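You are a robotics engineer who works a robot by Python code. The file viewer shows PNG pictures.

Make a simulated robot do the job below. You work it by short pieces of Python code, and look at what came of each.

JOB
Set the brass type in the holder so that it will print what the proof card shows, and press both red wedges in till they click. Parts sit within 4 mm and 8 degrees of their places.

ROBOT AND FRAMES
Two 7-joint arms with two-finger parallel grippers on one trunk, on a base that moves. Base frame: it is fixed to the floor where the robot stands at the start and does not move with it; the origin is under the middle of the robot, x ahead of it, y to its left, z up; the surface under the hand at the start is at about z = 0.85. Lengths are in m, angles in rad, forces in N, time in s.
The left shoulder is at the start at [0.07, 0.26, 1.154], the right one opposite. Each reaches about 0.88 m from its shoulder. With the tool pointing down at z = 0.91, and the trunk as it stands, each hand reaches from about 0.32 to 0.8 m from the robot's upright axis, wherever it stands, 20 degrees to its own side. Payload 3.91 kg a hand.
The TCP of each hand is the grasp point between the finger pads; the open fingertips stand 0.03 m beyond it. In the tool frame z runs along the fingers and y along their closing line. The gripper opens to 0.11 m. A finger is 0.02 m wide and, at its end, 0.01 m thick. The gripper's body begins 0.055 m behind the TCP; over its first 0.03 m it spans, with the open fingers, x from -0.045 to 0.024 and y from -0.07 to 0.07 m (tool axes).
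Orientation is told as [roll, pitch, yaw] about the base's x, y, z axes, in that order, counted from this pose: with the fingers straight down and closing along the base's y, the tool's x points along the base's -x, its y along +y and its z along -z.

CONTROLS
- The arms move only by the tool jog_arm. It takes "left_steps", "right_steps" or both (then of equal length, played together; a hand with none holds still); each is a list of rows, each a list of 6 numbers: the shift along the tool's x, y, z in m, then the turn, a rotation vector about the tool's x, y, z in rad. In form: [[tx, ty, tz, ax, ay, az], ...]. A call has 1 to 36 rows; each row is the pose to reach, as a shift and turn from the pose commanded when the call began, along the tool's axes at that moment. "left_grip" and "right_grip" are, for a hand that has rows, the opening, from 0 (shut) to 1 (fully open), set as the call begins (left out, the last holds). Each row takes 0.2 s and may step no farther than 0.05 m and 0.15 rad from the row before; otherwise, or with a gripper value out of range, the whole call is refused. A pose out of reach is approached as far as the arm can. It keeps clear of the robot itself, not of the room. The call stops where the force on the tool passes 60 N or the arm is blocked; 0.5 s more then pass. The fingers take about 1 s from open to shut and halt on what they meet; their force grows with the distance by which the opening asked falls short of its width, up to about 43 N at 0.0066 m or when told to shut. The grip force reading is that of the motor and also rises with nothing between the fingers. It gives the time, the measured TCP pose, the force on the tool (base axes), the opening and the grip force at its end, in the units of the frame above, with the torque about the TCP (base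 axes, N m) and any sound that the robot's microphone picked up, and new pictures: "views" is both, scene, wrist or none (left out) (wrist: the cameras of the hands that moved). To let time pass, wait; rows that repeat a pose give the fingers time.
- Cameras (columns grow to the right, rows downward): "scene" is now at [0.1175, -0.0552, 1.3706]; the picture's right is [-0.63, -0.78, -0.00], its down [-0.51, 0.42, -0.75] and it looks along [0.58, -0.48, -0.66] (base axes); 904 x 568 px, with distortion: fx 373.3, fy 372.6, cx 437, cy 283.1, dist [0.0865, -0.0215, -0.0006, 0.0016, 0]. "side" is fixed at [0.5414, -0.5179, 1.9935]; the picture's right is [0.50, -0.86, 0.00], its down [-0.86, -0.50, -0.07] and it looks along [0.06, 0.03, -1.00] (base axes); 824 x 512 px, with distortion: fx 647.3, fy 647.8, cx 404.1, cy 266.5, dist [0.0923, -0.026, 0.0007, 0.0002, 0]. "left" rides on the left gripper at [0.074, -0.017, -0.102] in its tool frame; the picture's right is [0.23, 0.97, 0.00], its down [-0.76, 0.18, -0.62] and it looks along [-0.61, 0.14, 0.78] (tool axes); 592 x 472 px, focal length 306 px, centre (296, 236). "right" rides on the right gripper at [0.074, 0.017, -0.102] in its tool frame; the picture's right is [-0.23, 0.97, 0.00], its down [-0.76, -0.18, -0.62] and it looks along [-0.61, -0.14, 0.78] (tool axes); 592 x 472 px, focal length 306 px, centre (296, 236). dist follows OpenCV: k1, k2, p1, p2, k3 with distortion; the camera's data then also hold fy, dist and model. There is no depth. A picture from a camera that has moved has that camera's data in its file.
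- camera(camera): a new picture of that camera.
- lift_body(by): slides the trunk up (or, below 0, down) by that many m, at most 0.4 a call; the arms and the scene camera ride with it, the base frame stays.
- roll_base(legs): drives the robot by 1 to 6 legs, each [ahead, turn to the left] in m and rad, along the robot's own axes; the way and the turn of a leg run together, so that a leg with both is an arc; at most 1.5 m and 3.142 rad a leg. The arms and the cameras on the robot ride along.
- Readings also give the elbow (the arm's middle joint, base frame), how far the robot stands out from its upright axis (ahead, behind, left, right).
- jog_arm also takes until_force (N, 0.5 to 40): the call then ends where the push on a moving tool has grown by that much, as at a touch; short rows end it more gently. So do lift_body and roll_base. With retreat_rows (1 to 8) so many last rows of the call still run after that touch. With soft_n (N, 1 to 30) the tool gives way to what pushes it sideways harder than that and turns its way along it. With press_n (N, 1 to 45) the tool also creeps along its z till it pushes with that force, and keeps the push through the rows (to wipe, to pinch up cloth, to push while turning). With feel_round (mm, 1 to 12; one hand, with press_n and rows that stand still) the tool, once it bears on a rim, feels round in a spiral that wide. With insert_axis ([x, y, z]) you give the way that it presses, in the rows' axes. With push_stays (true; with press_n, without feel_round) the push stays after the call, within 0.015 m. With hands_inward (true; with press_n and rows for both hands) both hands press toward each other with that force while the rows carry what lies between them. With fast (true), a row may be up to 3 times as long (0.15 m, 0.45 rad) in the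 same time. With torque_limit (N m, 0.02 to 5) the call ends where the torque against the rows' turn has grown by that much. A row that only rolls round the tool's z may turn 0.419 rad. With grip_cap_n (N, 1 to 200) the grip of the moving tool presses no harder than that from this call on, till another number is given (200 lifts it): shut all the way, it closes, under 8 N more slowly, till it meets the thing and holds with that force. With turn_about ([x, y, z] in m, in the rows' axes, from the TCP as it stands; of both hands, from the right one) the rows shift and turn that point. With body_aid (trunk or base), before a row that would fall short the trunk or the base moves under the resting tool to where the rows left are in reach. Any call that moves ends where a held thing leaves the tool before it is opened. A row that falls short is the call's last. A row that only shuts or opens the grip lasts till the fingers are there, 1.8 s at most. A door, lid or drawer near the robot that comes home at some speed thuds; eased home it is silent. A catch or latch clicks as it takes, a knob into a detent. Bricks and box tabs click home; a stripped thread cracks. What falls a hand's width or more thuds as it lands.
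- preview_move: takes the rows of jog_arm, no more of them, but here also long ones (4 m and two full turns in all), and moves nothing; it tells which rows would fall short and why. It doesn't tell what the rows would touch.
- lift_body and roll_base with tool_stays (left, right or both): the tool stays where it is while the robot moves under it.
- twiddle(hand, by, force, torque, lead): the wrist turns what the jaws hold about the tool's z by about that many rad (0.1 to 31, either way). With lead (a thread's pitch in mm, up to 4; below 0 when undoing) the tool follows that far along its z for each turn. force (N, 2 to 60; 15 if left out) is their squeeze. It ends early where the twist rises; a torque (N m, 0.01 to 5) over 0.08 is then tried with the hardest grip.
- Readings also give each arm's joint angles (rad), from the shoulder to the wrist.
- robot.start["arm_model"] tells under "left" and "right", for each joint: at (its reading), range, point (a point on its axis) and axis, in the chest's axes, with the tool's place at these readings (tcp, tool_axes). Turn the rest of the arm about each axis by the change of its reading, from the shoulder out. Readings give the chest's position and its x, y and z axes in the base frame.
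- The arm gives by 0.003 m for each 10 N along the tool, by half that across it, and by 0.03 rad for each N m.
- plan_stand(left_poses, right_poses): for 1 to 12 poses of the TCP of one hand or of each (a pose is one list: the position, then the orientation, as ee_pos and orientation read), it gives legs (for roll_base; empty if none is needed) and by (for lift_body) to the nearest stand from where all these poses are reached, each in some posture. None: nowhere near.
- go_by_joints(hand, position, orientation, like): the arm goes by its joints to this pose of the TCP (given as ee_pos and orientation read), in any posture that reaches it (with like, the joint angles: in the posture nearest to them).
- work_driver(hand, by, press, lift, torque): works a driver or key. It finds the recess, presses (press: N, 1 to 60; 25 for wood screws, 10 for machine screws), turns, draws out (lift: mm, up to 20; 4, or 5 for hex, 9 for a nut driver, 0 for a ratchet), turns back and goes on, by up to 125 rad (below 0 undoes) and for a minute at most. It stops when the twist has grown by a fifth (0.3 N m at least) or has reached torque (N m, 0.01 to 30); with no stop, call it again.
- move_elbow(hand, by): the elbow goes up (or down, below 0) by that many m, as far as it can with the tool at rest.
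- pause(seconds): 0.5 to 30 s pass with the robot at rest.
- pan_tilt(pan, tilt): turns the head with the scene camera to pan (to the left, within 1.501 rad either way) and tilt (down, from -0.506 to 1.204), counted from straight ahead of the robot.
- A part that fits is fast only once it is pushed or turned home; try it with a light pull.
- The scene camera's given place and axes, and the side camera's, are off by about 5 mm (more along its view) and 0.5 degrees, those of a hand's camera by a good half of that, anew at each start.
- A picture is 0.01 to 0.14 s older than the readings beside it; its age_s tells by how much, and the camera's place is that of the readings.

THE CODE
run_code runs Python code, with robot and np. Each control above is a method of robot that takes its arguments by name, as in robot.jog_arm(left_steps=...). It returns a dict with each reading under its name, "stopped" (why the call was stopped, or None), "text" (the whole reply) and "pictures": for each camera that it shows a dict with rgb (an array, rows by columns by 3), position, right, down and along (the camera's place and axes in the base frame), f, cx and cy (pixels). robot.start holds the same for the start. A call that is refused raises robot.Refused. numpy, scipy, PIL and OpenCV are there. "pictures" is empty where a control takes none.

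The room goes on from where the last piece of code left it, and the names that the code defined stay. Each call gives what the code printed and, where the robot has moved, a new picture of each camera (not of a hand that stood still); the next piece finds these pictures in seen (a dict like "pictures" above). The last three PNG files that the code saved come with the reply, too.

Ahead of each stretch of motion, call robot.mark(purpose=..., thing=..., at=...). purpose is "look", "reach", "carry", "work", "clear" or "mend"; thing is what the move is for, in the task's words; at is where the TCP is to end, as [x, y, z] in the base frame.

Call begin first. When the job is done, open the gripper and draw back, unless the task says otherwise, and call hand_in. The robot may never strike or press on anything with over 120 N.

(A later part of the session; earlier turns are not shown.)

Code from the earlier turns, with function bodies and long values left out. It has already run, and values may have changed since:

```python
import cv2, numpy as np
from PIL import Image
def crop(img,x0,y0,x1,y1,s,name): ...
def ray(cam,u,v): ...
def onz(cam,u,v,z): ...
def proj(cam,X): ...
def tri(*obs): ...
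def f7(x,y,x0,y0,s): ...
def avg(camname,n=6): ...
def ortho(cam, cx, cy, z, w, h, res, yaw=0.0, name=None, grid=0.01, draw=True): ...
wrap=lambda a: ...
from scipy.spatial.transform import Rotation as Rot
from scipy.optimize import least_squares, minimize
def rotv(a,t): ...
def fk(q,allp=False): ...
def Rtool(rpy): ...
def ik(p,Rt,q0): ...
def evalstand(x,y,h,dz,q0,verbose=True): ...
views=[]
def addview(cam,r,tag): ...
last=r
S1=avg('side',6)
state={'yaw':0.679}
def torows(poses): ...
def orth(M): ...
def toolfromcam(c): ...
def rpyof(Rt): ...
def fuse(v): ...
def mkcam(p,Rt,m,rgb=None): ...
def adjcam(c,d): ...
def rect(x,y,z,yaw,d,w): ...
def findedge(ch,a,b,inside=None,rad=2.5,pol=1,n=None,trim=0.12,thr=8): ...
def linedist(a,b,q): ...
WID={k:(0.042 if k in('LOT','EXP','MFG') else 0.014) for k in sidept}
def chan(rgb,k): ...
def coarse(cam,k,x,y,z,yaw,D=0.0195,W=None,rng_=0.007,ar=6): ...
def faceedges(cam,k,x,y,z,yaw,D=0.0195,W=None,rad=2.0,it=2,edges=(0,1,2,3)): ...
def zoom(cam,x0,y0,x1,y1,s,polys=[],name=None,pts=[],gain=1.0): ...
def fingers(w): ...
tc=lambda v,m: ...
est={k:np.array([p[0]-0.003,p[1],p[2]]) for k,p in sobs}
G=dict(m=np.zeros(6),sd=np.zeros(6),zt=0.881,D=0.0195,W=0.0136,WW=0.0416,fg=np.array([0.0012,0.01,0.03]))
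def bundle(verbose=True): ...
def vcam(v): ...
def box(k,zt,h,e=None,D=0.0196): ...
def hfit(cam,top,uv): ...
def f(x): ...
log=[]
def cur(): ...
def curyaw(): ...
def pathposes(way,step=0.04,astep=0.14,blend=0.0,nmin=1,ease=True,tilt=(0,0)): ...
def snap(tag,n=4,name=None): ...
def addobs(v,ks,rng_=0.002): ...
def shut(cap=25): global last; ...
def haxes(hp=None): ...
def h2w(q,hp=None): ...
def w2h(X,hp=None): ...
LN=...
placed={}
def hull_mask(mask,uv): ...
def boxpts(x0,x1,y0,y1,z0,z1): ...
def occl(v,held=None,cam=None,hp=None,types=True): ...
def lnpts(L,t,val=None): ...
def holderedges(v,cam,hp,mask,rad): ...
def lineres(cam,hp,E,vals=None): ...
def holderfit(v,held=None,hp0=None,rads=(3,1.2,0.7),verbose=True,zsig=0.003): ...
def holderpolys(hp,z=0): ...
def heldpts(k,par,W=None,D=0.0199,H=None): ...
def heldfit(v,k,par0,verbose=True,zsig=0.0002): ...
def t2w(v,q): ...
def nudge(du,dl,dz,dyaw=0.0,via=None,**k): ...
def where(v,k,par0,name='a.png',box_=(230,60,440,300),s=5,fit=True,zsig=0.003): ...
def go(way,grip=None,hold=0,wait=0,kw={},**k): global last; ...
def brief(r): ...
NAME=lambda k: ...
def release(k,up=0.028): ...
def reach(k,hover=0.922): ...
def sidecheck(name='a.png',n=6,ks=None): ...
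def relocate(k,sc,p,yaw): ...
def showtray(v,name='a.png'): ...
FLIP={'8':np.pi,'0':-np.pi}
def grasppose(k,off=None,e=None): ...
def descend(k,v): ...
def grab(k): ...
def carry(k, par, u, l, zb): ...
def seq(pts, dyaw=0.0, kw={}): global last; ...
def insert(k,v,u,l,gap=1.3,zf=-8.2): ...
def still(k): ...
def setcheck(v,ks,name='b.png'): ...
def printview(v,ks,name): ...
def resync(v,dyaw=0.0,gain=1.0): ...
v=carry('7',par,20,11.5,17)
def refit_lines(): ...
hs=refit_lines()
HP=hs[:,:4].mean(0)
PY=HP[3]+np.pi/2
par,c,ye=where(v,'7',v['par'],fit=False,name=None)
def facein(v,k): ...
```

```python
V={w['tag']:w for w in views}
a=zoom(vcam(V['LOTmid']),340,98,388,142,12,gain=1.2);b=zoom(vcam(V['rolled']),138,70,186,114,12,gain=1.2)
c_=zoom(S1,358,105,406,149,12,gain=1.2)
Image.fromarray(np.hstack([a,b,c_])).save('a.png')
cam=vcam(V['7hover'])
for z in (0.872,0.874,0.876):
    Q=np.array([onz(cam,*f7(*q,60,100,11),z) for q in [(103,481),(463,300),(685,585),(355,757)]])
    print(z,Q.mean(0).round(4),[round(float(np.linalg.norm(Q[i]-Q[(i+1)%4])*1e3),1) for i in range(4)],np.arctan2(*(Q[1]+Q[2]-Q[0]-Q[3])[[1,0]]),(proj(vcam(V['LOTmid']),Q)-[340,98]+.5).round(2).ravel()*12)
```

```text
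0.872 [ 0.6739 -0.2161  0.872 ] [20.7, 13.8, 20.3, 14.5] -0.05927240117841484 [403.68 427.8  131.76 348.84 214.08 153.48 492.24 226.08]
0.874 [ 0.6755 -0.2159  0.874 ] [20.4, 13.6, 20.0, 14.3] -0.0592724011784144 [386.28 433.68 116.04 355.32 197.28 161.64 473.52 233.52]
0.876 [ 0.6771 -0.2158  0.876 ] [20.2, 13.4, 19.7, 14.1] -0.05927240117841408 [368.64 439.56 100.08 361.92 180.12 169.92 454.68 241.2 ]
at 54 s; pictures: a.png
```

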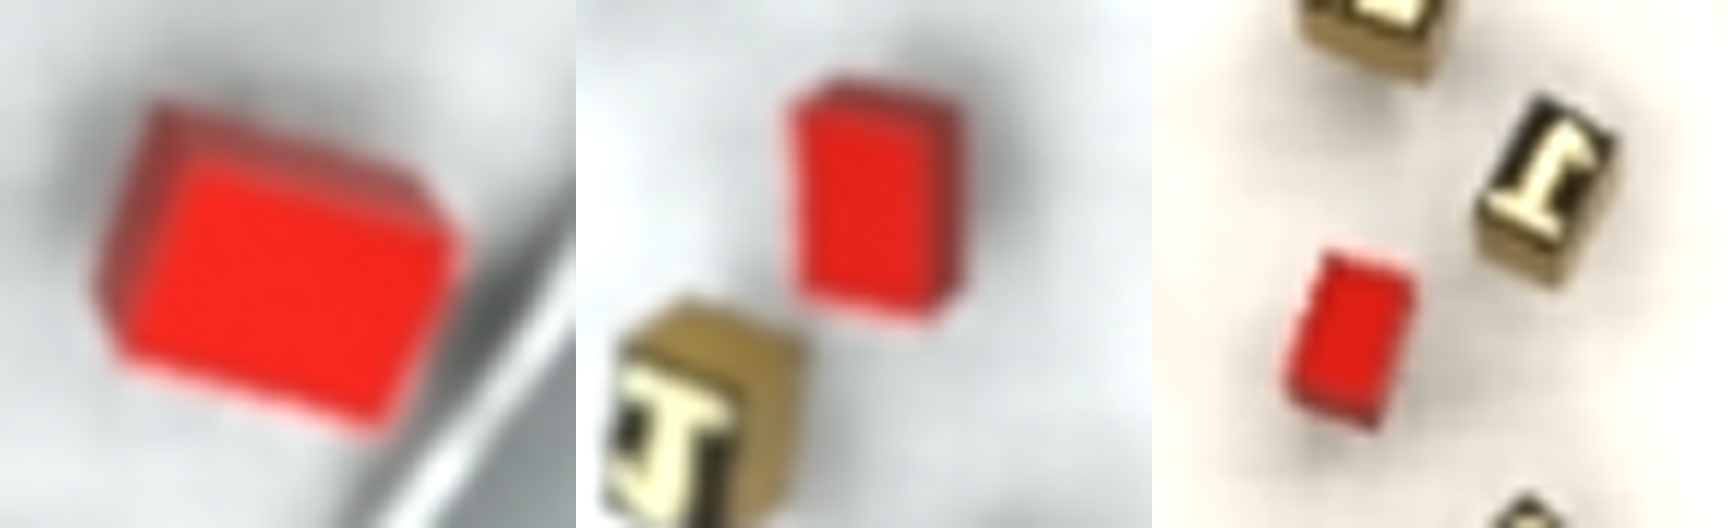

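```python
ZW=0.8743
cam=vcam(V['rolled']);Q=np.array([onz(cam,*f7(q[0]-576,q[1],138,70,12),ZW) for q in [(786,98),(925,122),(932,322),(800,302)]])
SC=adjcam(S1,G['sd']);Q2=np.array([onz(SC,*f7(q[0]-1152,q[1],358,105,12),ZW) for q in [(1282,384),(1375,412),(1417,275),(1323,248)]])
for q in (Q,Q2): print(q.mean(0).round(4),np.arctan2(*(q[2]+q[3]-q[0]-q[1])[[1,0]]))
est['w2']=np.r_[(Q.mean(0)+Q2.mean(0))[:2]/2,np.arctan2(*(Q[2]+Q[3]-Q[0]-Q[1]+Q2[2]+Q2[3]-Q2[0]-Q2[1])[[1,0]])];est['w1']=np.array([0.6757,-0.2159,-0.059])
def clearance(k,opening,off=None):
    g,y=grasppose(k,off);Rt=Rtool([0,0,y]);out={}
    for o in est:
        if o==k or o in placed: continue
        c=rect(*est[o][:2],g[2],est[o][2],0.02,WID[o]);t=np.linspace(0,1,30)[:,None]
        q=(np.vstack([c[i]+(c[(i+1)%4]-c[i])*t for i in range(4)])-g)@Rt
        dx=np.maximum(np.abs(q[:,0])-0.01,0);dy=np.maximum(np.abs(q[:,1])-opening/2-0.0105,0);d=np.hypot(dx,dy)
        if d.min()<0.012: out[o]=(round(float(d.min()*1e3),1),(q[d.argmin(),:2]*1e3).round(1))
    return out
placed['7']=(20,9.2);placed['4']=(20,-4.8)
print(clearance('1',0.026),clearance('1',0.023))
release('7')
v=snap('7left',3);setcheck(v,placed);resync(v,0,0.6)
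still('1')
def reach(k,hover=0.920,grip=None):
    g,y=grasppose(k);p=state['p'];y0=curyaw()
    robot.mark(purpose='reach',thing=NAME(k),at=[round(float(a),4) for a in g])
    a=p+(g-p)*0.15;a[2]=0.962;b=p+(g-p)*0.92;b[2]=0.955
    go([(a,y0+(y-y0)*0.15),(b,y0+(y-y0)*0.92),([g[0],g[1],hover],y)],blend=0.03,grip=grip)
    return snap(k+'hover')
v=reach('1',0.914,0.023);addobs(v,['1']);showtray(v)
```

```text
[ 0.7777 -0.3158  0.8743] 0.23808995542787062
[ 0.778  -0.3162  0.8743] 0.23531258820000994
{'5': (9.5, array([-19.5,  -8.6])), 'w2': (0.0, array([-9.8, 22.3]))} {'5': (9.5, array([-19.5,  -8.6])), 'w2': (0.0, array([-7.9, 21.9]))}
t 55.6 stop None pos [ 0.4313 -0.4979  0.9497] rpy [-0.003  0.006  1.319] F [0.4, -0.5, 0.3] M [0.03, 0.0, 0.03] w 0.0262 gf 0.0 q [ 0.46  2.55 -1.88  2.14 -0.29  0.3   0.57] chest 1.1535
   rows 5 cmd [ 0.4311 -0.4991  0.9478] 1.316
   fused [ 0.4313 -0.4972  0.9497] [-0.0015  0.0048  1.3197]
1 [ 0.8113 -0.3301  3.1949  0.0212  0.0148] d [ 0.1 -0.2  0.3] [3, 8, 5, 8] 0.28
t 58.7 stop None pos [ 0.8094 -0.3268  0.9172] rpy [-0.004  0.007  1.616] F [-0.3, -0.2, 0.2] M [0.01, 0.02, 0.0] w 0.0228 gf 0.0 q [-0.53  2.18 -0.51  1.45 -0.48  0.62  0.91] chest 1.1535
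   rows 13 cmd [ 0.811  -0.3249  0.914 ] 1.619
   fused [ 0.8103 -0.3265  0.9158] [-0.004   0.0071  1.6165]
   1hover 1 81 [ 0.8116 -0.3309  3.179   0.0197  0.0135] d [ 0.37 -1.01 -0.62] [16, 25, 16, 26] 0.11
at 59 s; pictures: scene, right, side, b.png, a.png
```

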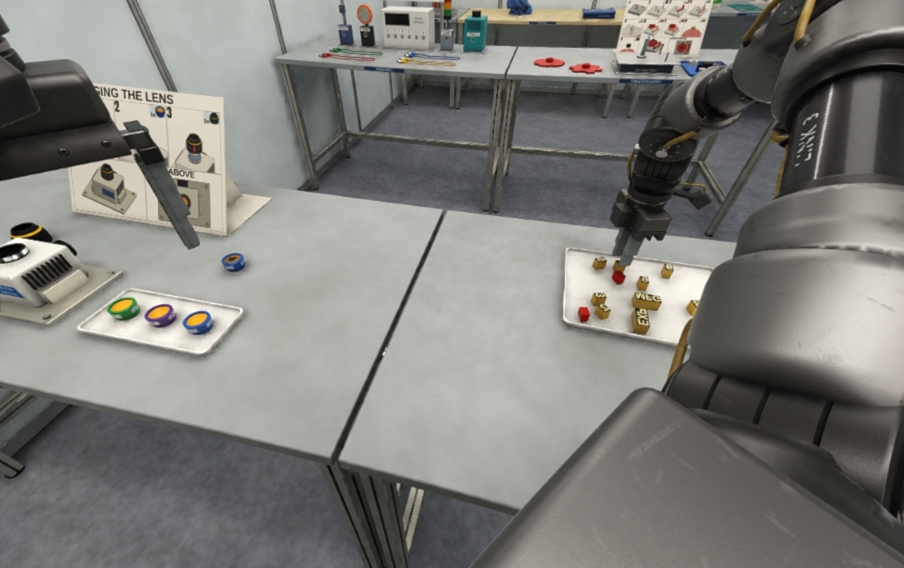

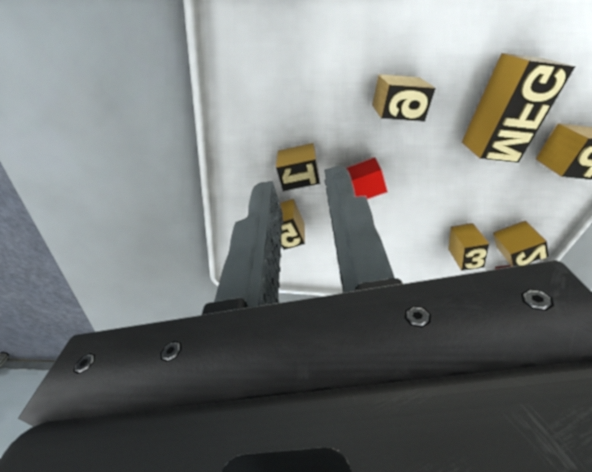

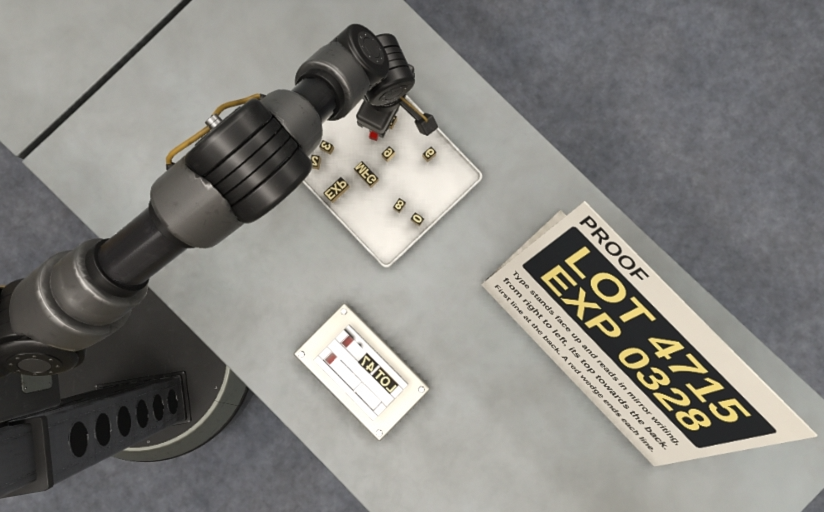

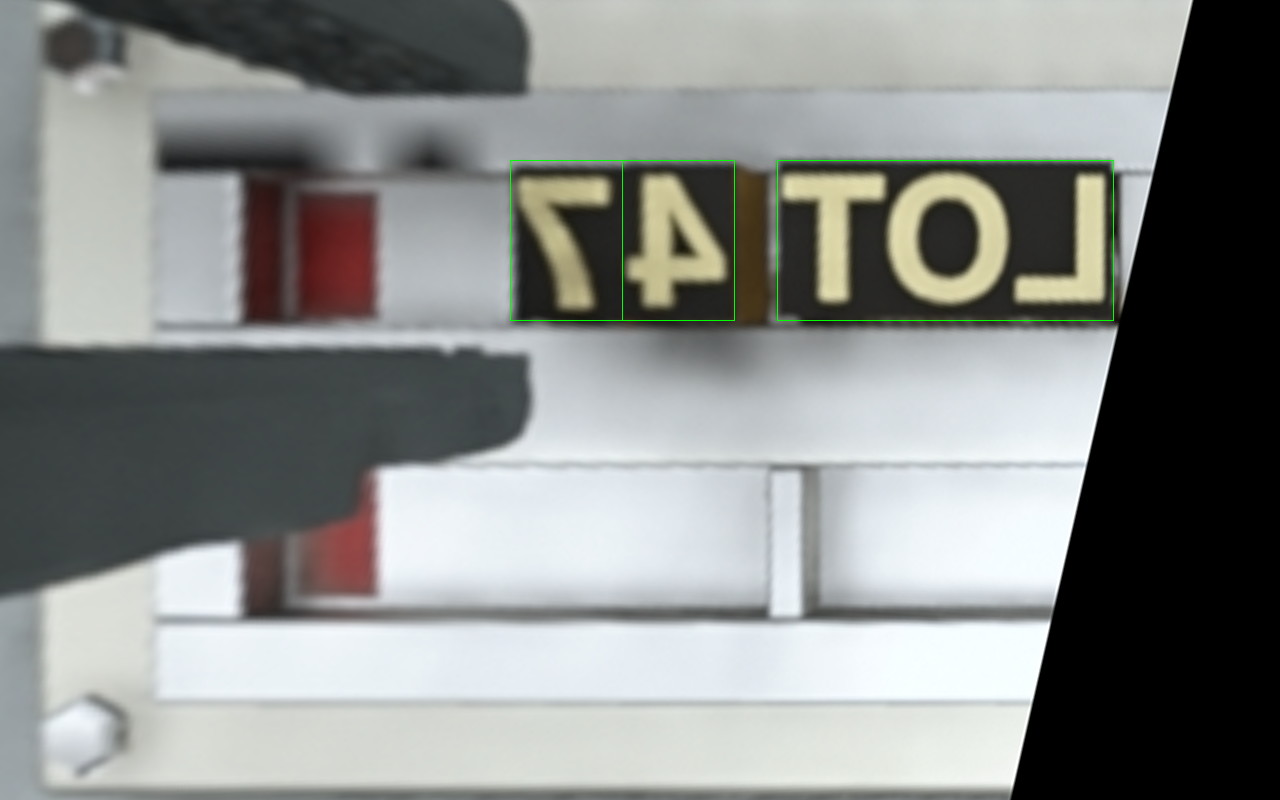

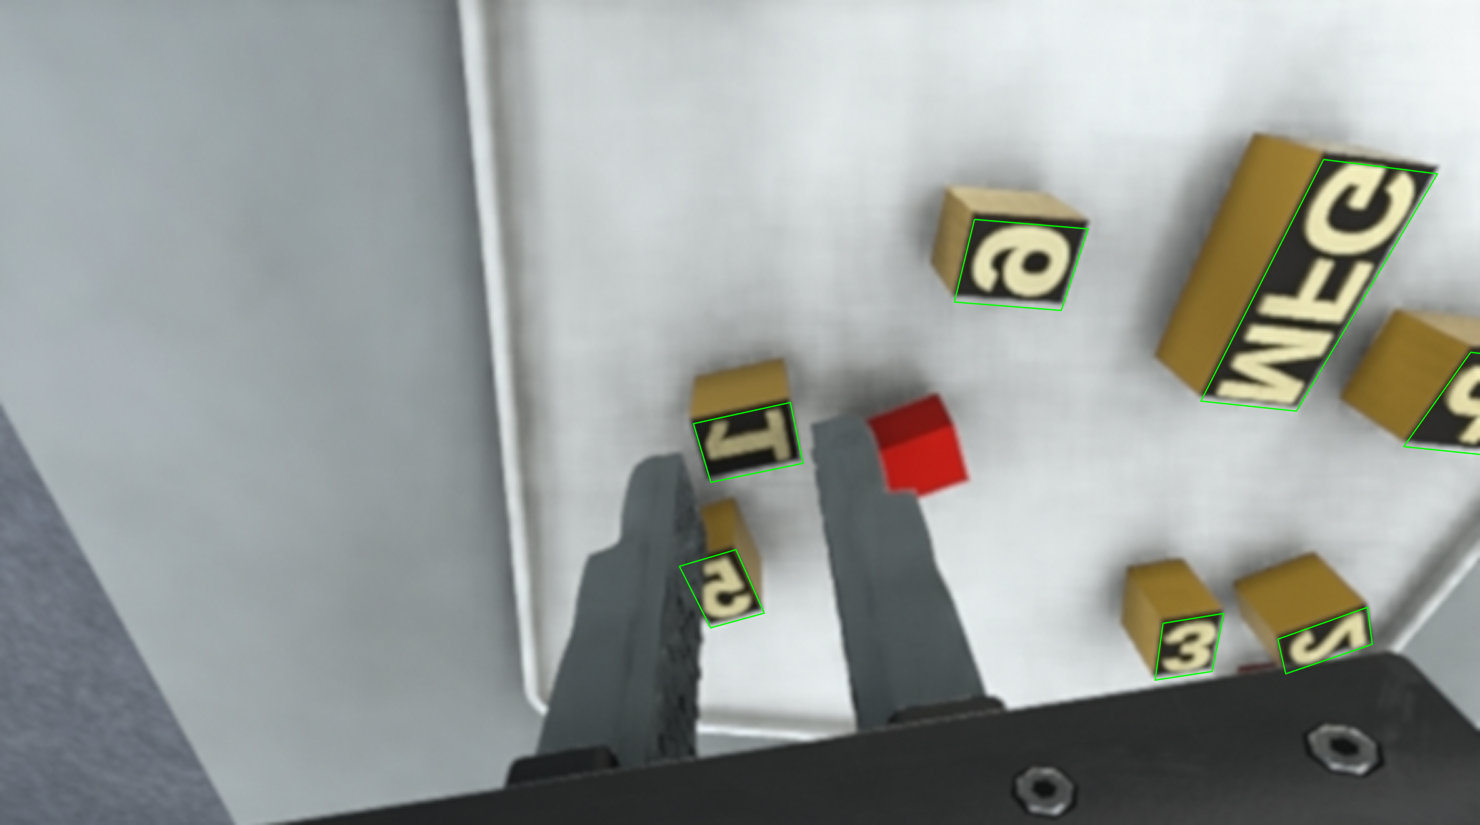

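```python
addobs(v,['6','MFG','3','2']);bundle(False);print(G['m'].round(4),round(G['zt'],4),v['dv'].round(4))
c=tc(views[3],G['m'])
for q in [(795,168),(870,150),(920,158),(945,195),(965,260),(982,328),(1055,330)]:
    o,d=ray(c,*f7(*q,200,140,6));X=o+d*(0.0097-o[0])/d[0];print(q,((X-[0,0.01515,0])*1e3).round(1))
cam=vcam(v)
zoom(cam,255,130,405,215,9,[rect(*est['w2'][:2],ZW,est['w2'][2],0.02,0.0138),rect(*est['1'][:2],G['zt'],est['1'][2],0.0198,0.0138)],'a.png',gain=1.2)
g,y=grasppose('1');print(((rect(*est['w2'][:2],ZW,est['w2'][2],0.02,0.0138)-g)@Rtool([0,0,y])*1e3).round(1))
for a in log[-12:]: print(((a[2]-a[0])*1e3).round(1),(wrap(a[3]-a[1])*1e3).round(0))
```

```text
1hover 6 77 [ 0.7588 -0.3562 -0.2521  0.0196  0.0136] d [ 0.06 -1.21  0.39] [22, 30, 23, 28] 0.11
   1hover MFG 51 [ 0.708  -0.341   2.8524  0.0197  0.0421] d [ 0.21 -0.89  0.  ] [30, 25, 30, 30] 0.2
   1hover 3 37 [ 0.7148 -0.2564  1.6155  0.0199  0.0138] d [ 0.33 -0.9  -0.08] [15, 15, 16, 16] 0.26
   1hover 2 33 [ 0.6824 -0.253   3.5173  0.0197  0.0133] d [ 0.53 -1.4   0.99] [9, 7, 9, 25] 0.19
[ 0.0011 -0.0035  0.0025 -0.0037  0.0017 -0.0003] 0.8758 [-0.0002  0.0008 -0.0001  0.0005  0.0005 -0.    ]
(795, 168) [ 9.7  1.1 29.6]
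(870, 150) [ 9.7  6.9 29.9]
(920, 158) [ 9.7 10.2 27. ]
(945, 195) [ 9.7 11.1 20.6]
(965, 260) [ 9.7 10.9 11. ]
(982, 328) [ 9.7 10.5  2.3]
(1055, 330) [ 9.7 14.7  0.4]
[[-19.2  24.3  21. ]
 [ -5.6  21.7  21. ]
 [ -1.8  41.3  21. ]
 [-15.3  43.9  21. ]]
[0. 0. 0.] [ 0. -0.  0.]
[ 0.2 -0.8  0. ] [ 0.  2. -4.]
[ 0.6 -1.4 -0.2] [ 4.  1. -8.]
[ 0.5 -1.6 -0.1] [  2.  -1. -10.]
[-1.5 -3.4 -0.8] [ 1.  0. -2.]
[-0.7 -0.5  0.2] [-4.  1. -3.]
[ 0.2  0.6 -1.2] [ 0.  2. -7.]
[ 0.8 -4.2 -2.1] [-1. -5. -4.]
[-0.4  0.5  1.3] [ 1. -3.  1.]
[-0.8  1.1  2. ] [1. 2. 1.]
[0.2 1.2 1.9] [-3.  6.  3.]
[-1.6 -1.9  3.2] [-4.  7. -3.]
at 59 s; pictures: a.png
```

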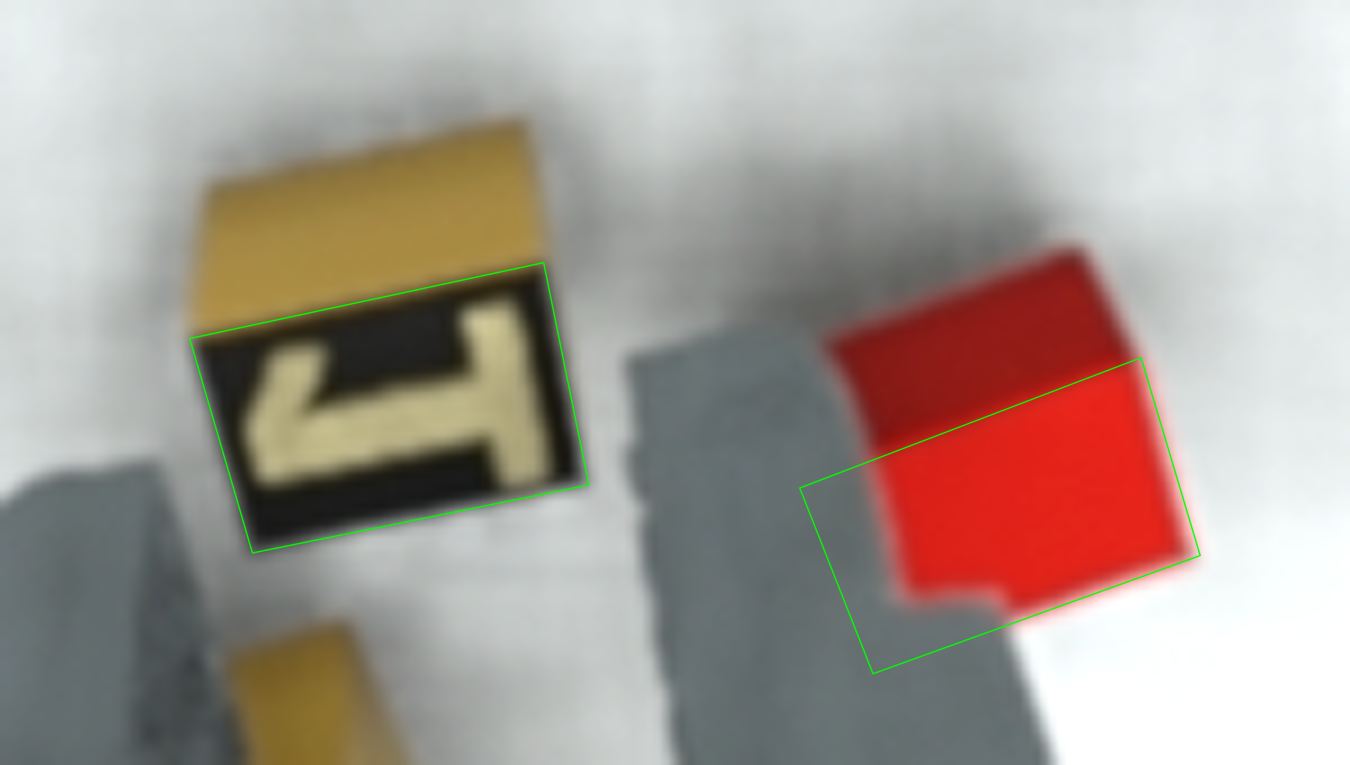

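```python
def descend(k,v,off=None,dyt=0.0):
    cam=vcam(v);e=est[k];dv=v.get('dv',np.zeros(6));p=v['p']+dv[:3];Rv=Rot.from_rotvec(dv[3:]).as_matrix()@v['R']
    b=coarse(cam,k,e[0],e[1],G['zt'],e[2],D=0.02,W=WID[k],rng_=0.003,ar=4)
    par,E,rms=faceedges(cam,k,b[1],b[2],G['zt'],b[3],D=0.02,W=WID[k])
    assert b[0]>25 and abs(par[3]-0.02)<0.001 and abs(par[4]-WID[k])<0.001 and sum(len(a)>5 for a in E)>=3,(b,par)
    g,y=grasppose(k,off,e=par[:3]);g=g+Rv[:,1]*dyt;d=g-p;dy=wrap(y-rpyof(Rv)[2]);print('correction',(d*1e3).round(1),round(dy,3))
    state['p']=p.copy()
    t=state['p']+d;y=curyaw()+dy
    go([(t+[0,0,0.014],y),(t,y)],step=0.02,blend=0.004)
descend('1',v,off=-0.0012);v=snap('1down',2);zoom(vcam(v),230,130,420,260,6,name='b.png',gain=1.2)
par=grab('1')
lt=23.0+(3.0-par[0]*1e3)+1.2;print('target l',lt)
v=carry('1',par,20,lt,17)
par,c,ye=where(v,'1',par,box_=(210,10,450,290),s=4);facein(v,'7')
```

```text
correction [  1.3  -5.6 -20.4] -0.009
t 60.0 stop None pos [ 0.8105 -0.3311  0.895 ] rpy [-0.004  0.006  1.607] F [0.9, -0.7, 0.4] M [-0.01, 0.02, -0.01] w 0.0228 gf 0.1 q [-0.58  2.15 -0.48  1.42 -0.46  0.6   0.91] chest 1.1535
   rows 4 cmd [ 0.8114 -0.3313  0.8953] 1.61
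   fused [ 0.8117 -0.331   0.8947] [-0.0028  0.0067  1.609 ]
t 60.6 stop None pos [ 0.8096 -0.33    0.8942] rpy [-0.002  0.006  1.607] F [0.8, -0.9, 0.5] M [-0.01, 0.0, 0.0] w 0.0194 gf 24.2 q [-0.59  2.15 -0.48  1.42 -0.47  0.6   0.91] chest 1.1535
   EXTRA {'right_mean force': [-0.26, -0.1, 0.32]}
   fused [ 0.8104 -0.3292  0.8945] [-0.0018  0.0067  1.6081]
held 1 [ 6.7   0.31 18.71  0.22  0.08] [(0, 0), (19, 0.03), (0, 0), (0, 0), (0, 0), (2, 0.0)]
target l 20.49596870553065
t 63.9 stop None pos [ 0.4349 -0.4842  0.9455] rpy [-0.002  0.004  1.315] F [-0.4, 0.5, -0.1] M [0.01, 0.0, 0.01] w 0.0194 gf 23.4 q [ 0.48  2.55 -1.84  2.18 -0.34  0.26  0.6 ] chest 1.1539
   rows 14 cmd [ 0.4351 -0.4848  0.9444] 1.315
   fused [ 0.435  -0.4842  0.9453] [-0.0013  0.0044  1.3151]
held 1 [ 6.85  0.27 18.71  0.22  0.09] [(0, 0), (19, 0.02), (0, 0), (0, 0), (0, 0), (1, -0.0)]
holder [ 0.4088 -0.5062  0.888  -0.2577] d [ 0.3  -0.22  0.82 -1.89]
   {'A': (16, -0.03), 'Ev': (2, -0.07), 'Ds': (13, 0.0), 'Es': (19, 0.02), 'F': (25, 0.0), 'I': (4, 0.04), 'J': (4, -0.05), 'K': (2, 0.13), 'L': (1, 0.08)}
bottom centre u,l,z [19.45 20.9  17.1 ] top [19.42 21.03 38.6 ] yaw -0.0019
  set 7 u,l [19.42  8.81] yaw 0.9 D,W [19.9 14.3] left edge 15.94 [18, 7, 11, 26]
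at 64 s; pictures: scene, right, side, b.png, a.png
```

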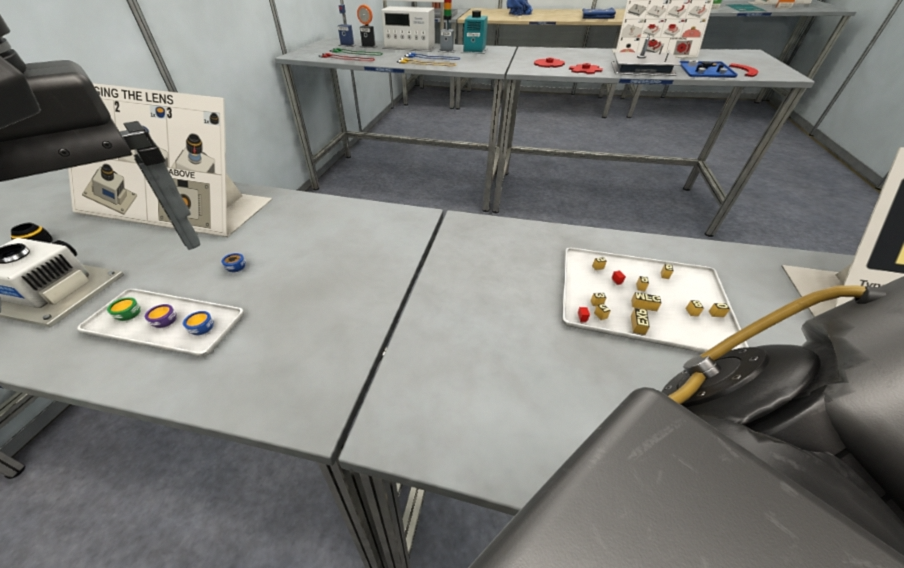

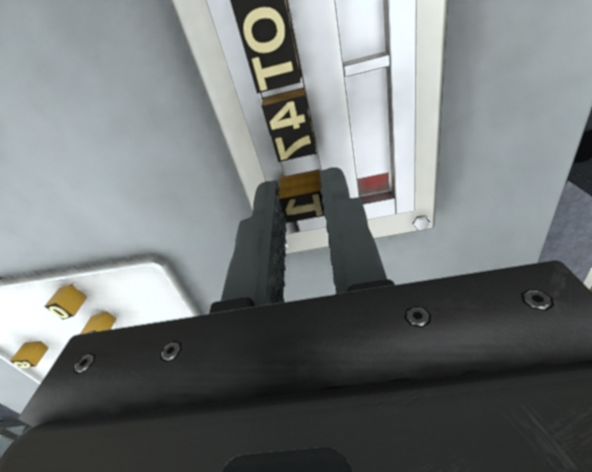

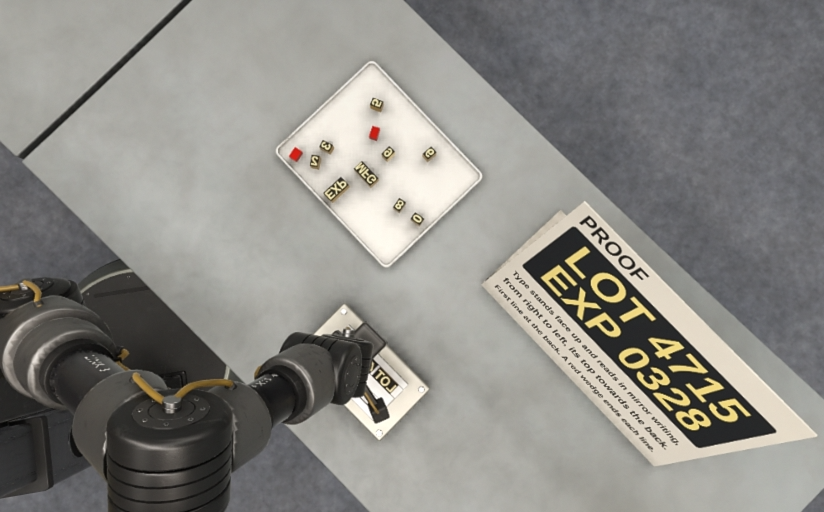

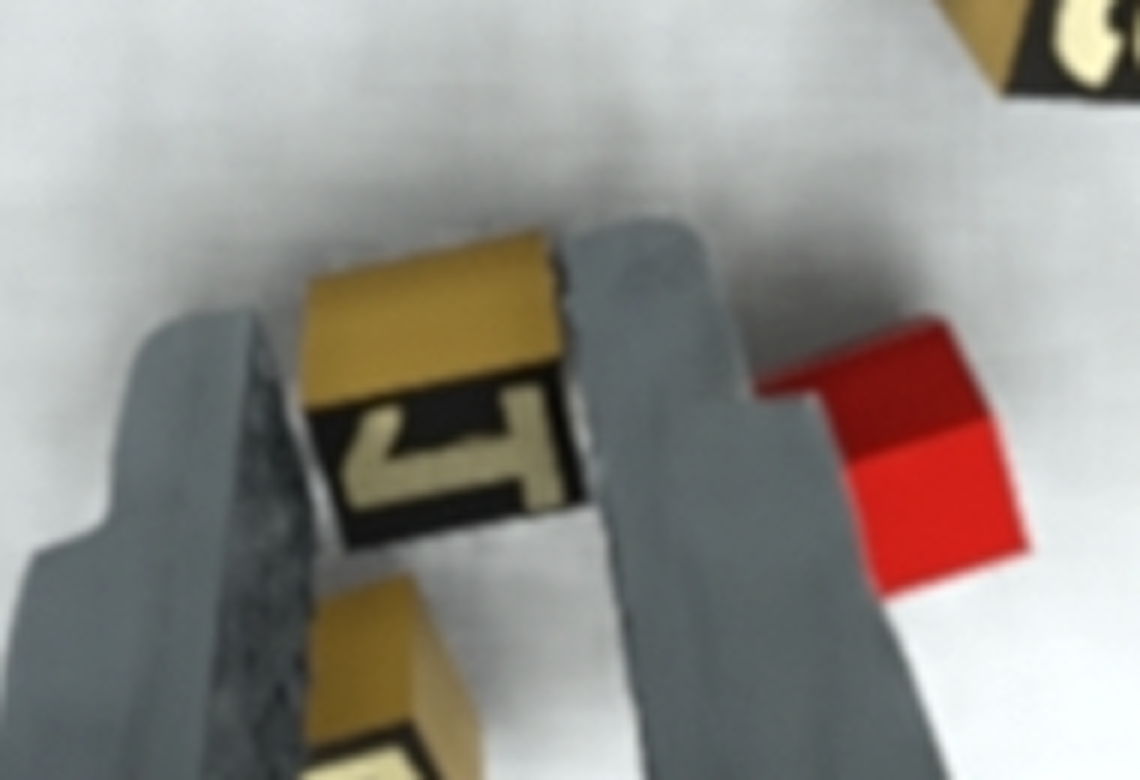

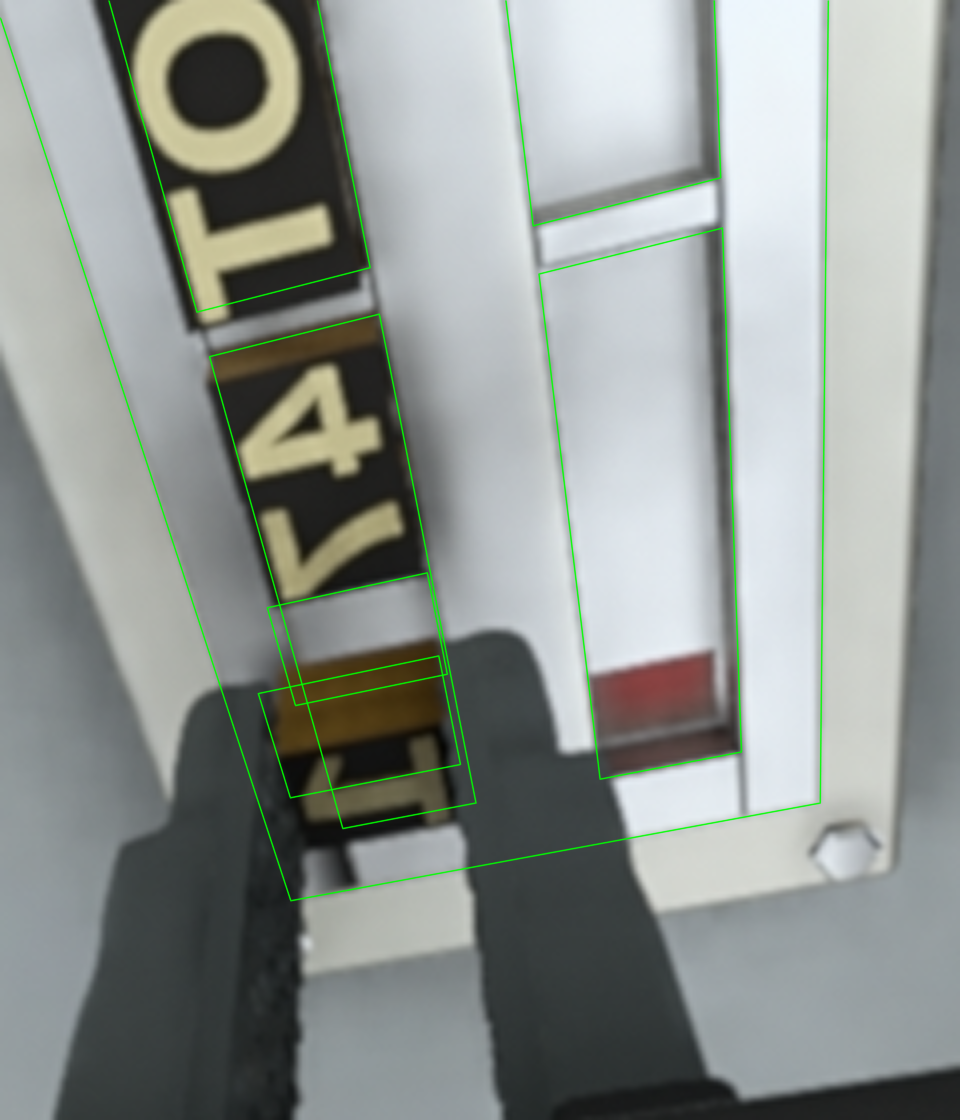

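```python
p1=heldfit(views[-3],'1',[-0.0015,0,0.019,0,0],zsig=0.0004)
p2=heldfit(views[-2],'1',[-0.0015,0,0.019,0,0],zsig=0.0004)
p3=heldfit(v,'1',[-0.0015,0,0.019,0,0])
par=np.array([p3[0],-0.00013,p3[2],0.003,p3[4]])
par,c,ye=where(v,'1',par,box_=(250,110,370,240),s=8,fit=False)
print('TCP in holder',w2h(v['p'],v['hp']))
```

```text
held 1 [-1.17  0.53 19.12  0.59 -0.73] [(29, 0.22), (27, 0.59), (0, 0), (26, 0.25), (14, -0.35), (14, 0.36)]
held 1 [-2.22 -0.42 20.21  0.18 -0.33] [(29, 0.14), (27, 0.34), (0, 0), (26, 0.11), (14, -0.01), (14, 0.11)]
held 1 [-1.87 -0.48 19.67  0.33 -1.5 ] [(29, 0.18), (27, 0.55), (0, 0), (26, 0.2), (14, 0.01), (13, 0.03)]
holder [ 0.4088 -0.5062  0.888  -0.2577] d [ 0.3  -0.22  0.82 -1.89]
   {'A': (16, -0.03), 'Ev': (2, -0.07), 'Ds': (13, 0.0), 'Es': (19, 0.02), 'F': (25, 0.0), 'I': (4, 0.04), 'J': (4, -0.05), 'K': (2, 0.13), 'L': (1, 0.08)}
bottom centre u,l,z [19.83 30.21 16.11] top [19.81 29.74 37.6 ] yaw -0.001
TCP in holder [19.65539774 27.95421497 57.28201552]
at 64 s; pictures: a.png
```

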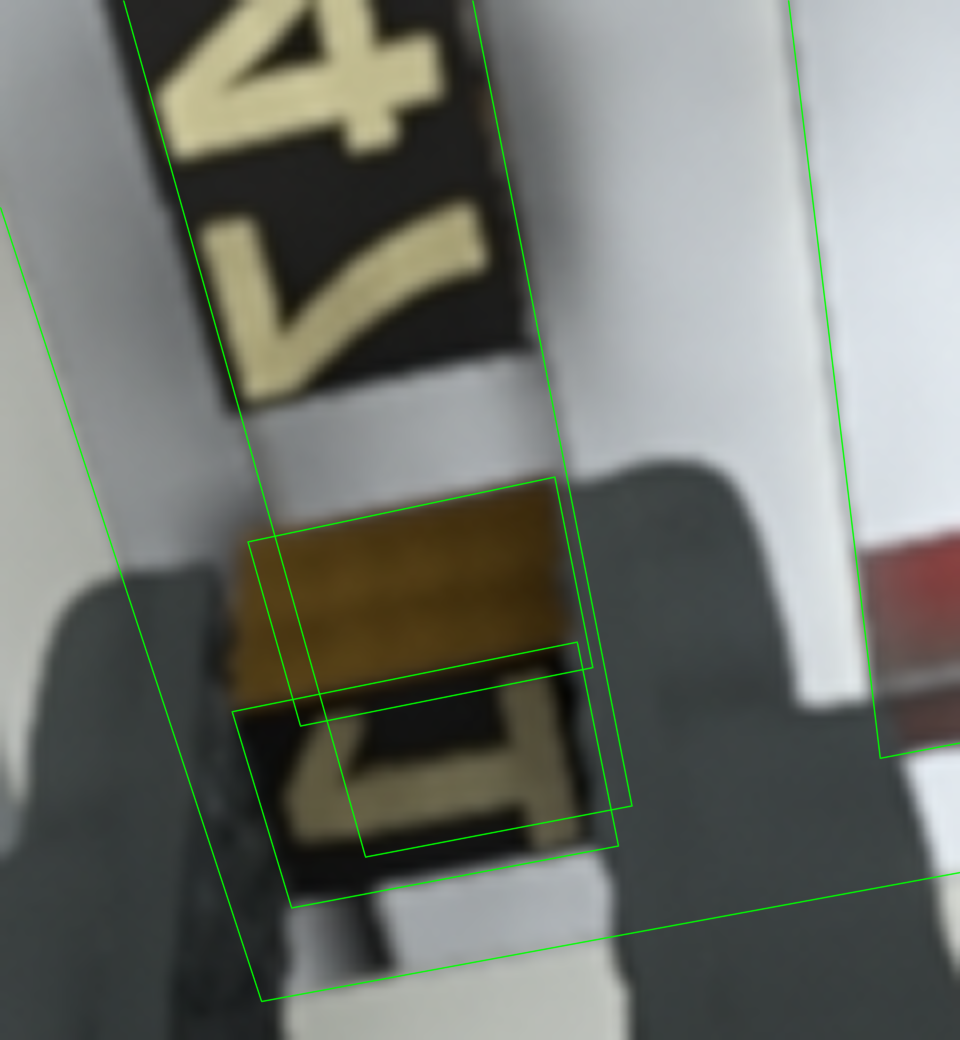

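```python
def setdown(k,v,u,l,force=3.5,zs=(10.5,6,2,0,-2,-5,-7,-8.5,-10,-11.5)):
    c=v['c'];du=u-c[0];dl=l-c[1];z0=c[2]
    dyaw=wrap(PY-rpyof(v['R'])[2])*0.5-v['yawerr']*0.5
    pts=[(du,dl,-1.0)]+[(du,dl,z-z0) for z in zs if z<z0-1.5]
    p0,m0_=seq(pts,dyaw,dict(until_force=force))
    v2=snap(k+'in');par,c2,ye=where(v2,k,v['par'],box_=(210,10,450,290),s=4,fit=False)
    if last['stopped']: state['p']=p0+np.array([du,dl,c2[2]-c[2]])*1e-3@haxes()
    return v2
v2=setdown('1',v,19.85,29.8)
```

```text
t 66.8 stop stopped in row 11 (right hand): the force on the tool changed by as much as was asked; the commanded pose now lies on the row's line, as far along as the tool got pos [ 0.4339 -0.4849  0.9183] rpy [-0.002  0.005  1.315] F [0.2, 0.3, -0.1] M [0.04, 0.03, 0.03] w 0.0194 gf 24.0 q [ 0.52  2.49 -1.88  2.17 -0.33  0.2   0.6 ] chest 1.1538
   fused [ 0.4342 -0.4842  0.9182] [-0.0013  0.0052  1.3158]
holder [ 0.4077 -0.5058  0.887  -0.2579] d [-0.86  0.25 -0.22 -2.02]
   {'A': (15, -0.0), 'Ev': (2, -0.17), 'Ds': (11, -0.02), 'Es': (19, 0.01), 'F': (25, 0.02), 'I': (4, 0.02), 'J': (4, -0.11), 'K': (3, 0.1), 'L': (3, -0.03)}
bottom centre u,l,z [ 20.38  29.87 -10.02] top [20.36 29.42 11.47] yaw -0.0001
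at 67 s; pictures: scene, right, side, a.png
```

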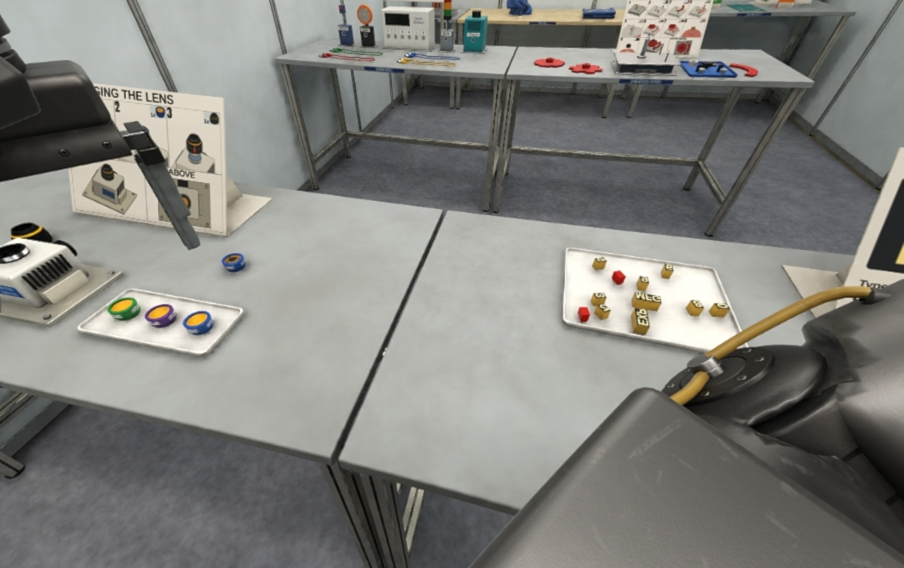

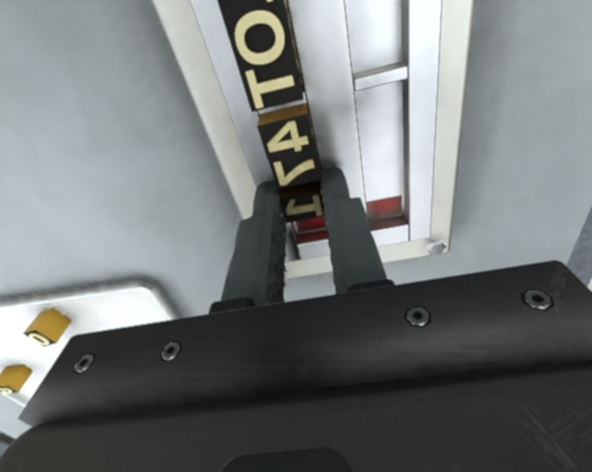

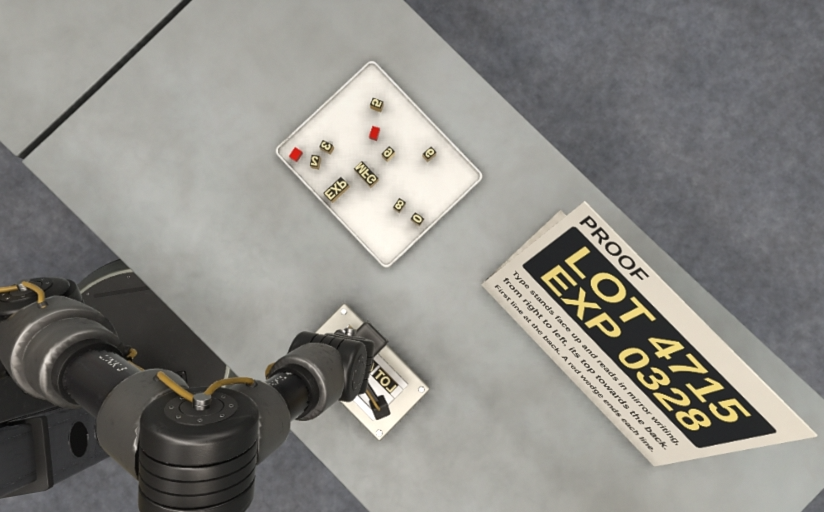

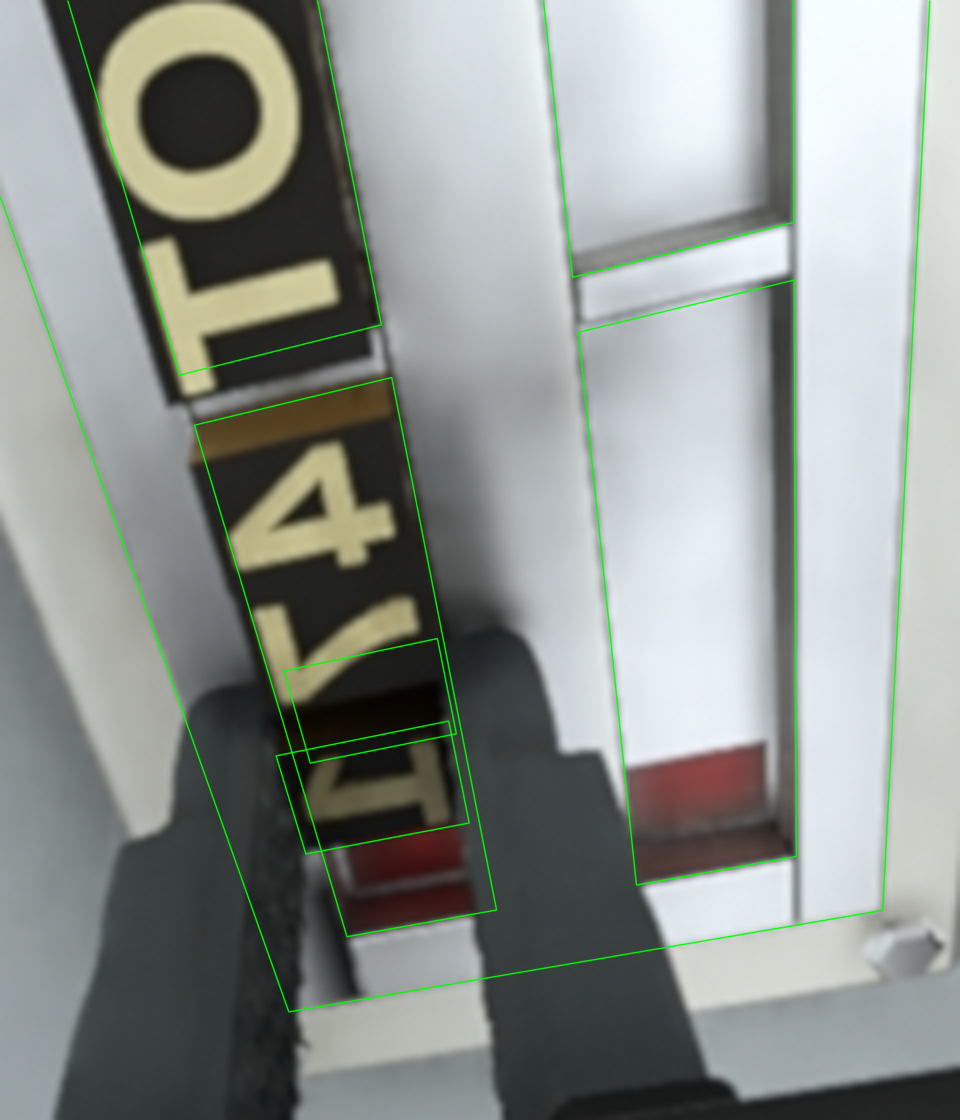

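```python
ZT=12.1
def setcheck(v,ks,name='b.png'):
    hp=holderfit(v,verbose=False);cam=mkcam(v['p'],v['R'],G['m'],v['rgb'])
    im=ortho(cam,*hp[:2],hp[2]+ZT*1e-3,0.16,0.10,0.000125,yaw=hp[3],grid=0).copy()
    for k in ks:
        u,l=placed[k];w=WID[k]*500
        cv2.rectangle(im,(int(640-(l+w)*8),int(400-(u+10)*8)),(int(640-(l-w)*8),int(400-(u-10)*8)),(0,255,0),1)
    Image.fromarray(im).save(name)
def facein(v,k,edges=(0,1,2,3)):
    cam=mkcam(v['p'],v['R'],G['m'],v['rgb']);hp=v['hp'];X=h2w([*placed[k],ZT],hp)
    p,E,rms=faceedges(cam,k,X[0],X[1],X[2],hp[3],D=0.0198,W=WID[k]-0.0002,edges=edges)
    q=w2h([p[0],p[1],X[2]],hp);le=q[1]+p[4]*500;print('  set',k,'u,l',q[:2].round(2),'yaw',round(np.degrees(p[2]-hp[3]),1),'D,W',(p[3:]*1e3).round(1),'left edge',round(le,2),[len(e) for e in E]);return le
release('1');placed['1']=(20,29.4);placed['7']=(19.7,9.0)
v=snap('1left',3);setcheck(v,placed);facein(v,'1');resync(v,0,0.6)
still('5')
v=reach('5',0.916);addobs(v,['5']);showtray(v)
```

```text
t 68.8 stop None pos [ 0.4355 -0.4843  0.9455] rpy [-0.002  0.005  1.315] F [-0.1, -0.4, -0.6] M [0.01, 0.04, -0.02] w 0.0259 gf 0.1 q [ 0.48  2.55 -1.84  2.18 -0.34  0.26  0.61] chest 1.1539
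   rows 5 cmd [ 0.435  -0.4852  0.9463] 1.315
   fused [ 0.4358 -0.4841  0.9454] [-0.0012  0.0053  1.3167]
  set 1 u,l [19.79 28.87] yaw -1.2 D,W [21.2 13.8] left edge 35.77 [15, 0, 15, 25]
5 [ 0.8242 -0.2942 -1.4254  0.0212  0.0153] d [ 0.2 -0.1 -1. ] [5, 8, 5, 8] 0.15
t 72.1 stop None pos [ 0.8279 -0.2933  0.917 ] rpy [-0.005 -0.002  0.167] F [0.2, 0.0, -0.2] M [-0.01, -0.01, -0.03] w 0.0259 gf 0.1 q [-0.61  2.14 -0.26  1.38 -0.7   0.6   2.29] chest 1.1537
   rows 14 cmd [ 0.8289 -0.2933  0.916 ] 0.163
   fused [ 0.829  -0.2924  0.9166] [-0.0048 -0.0022  0.1683]
   5hover 5 72 [ 0.8239 -0.2932 -1.4028  0.0197  0.0137] d [-0.03  0.88  0.29] [16, 26, 16, 25] 0.22
at 72 s; pictures: scene, right, side, b.png, a.png
```

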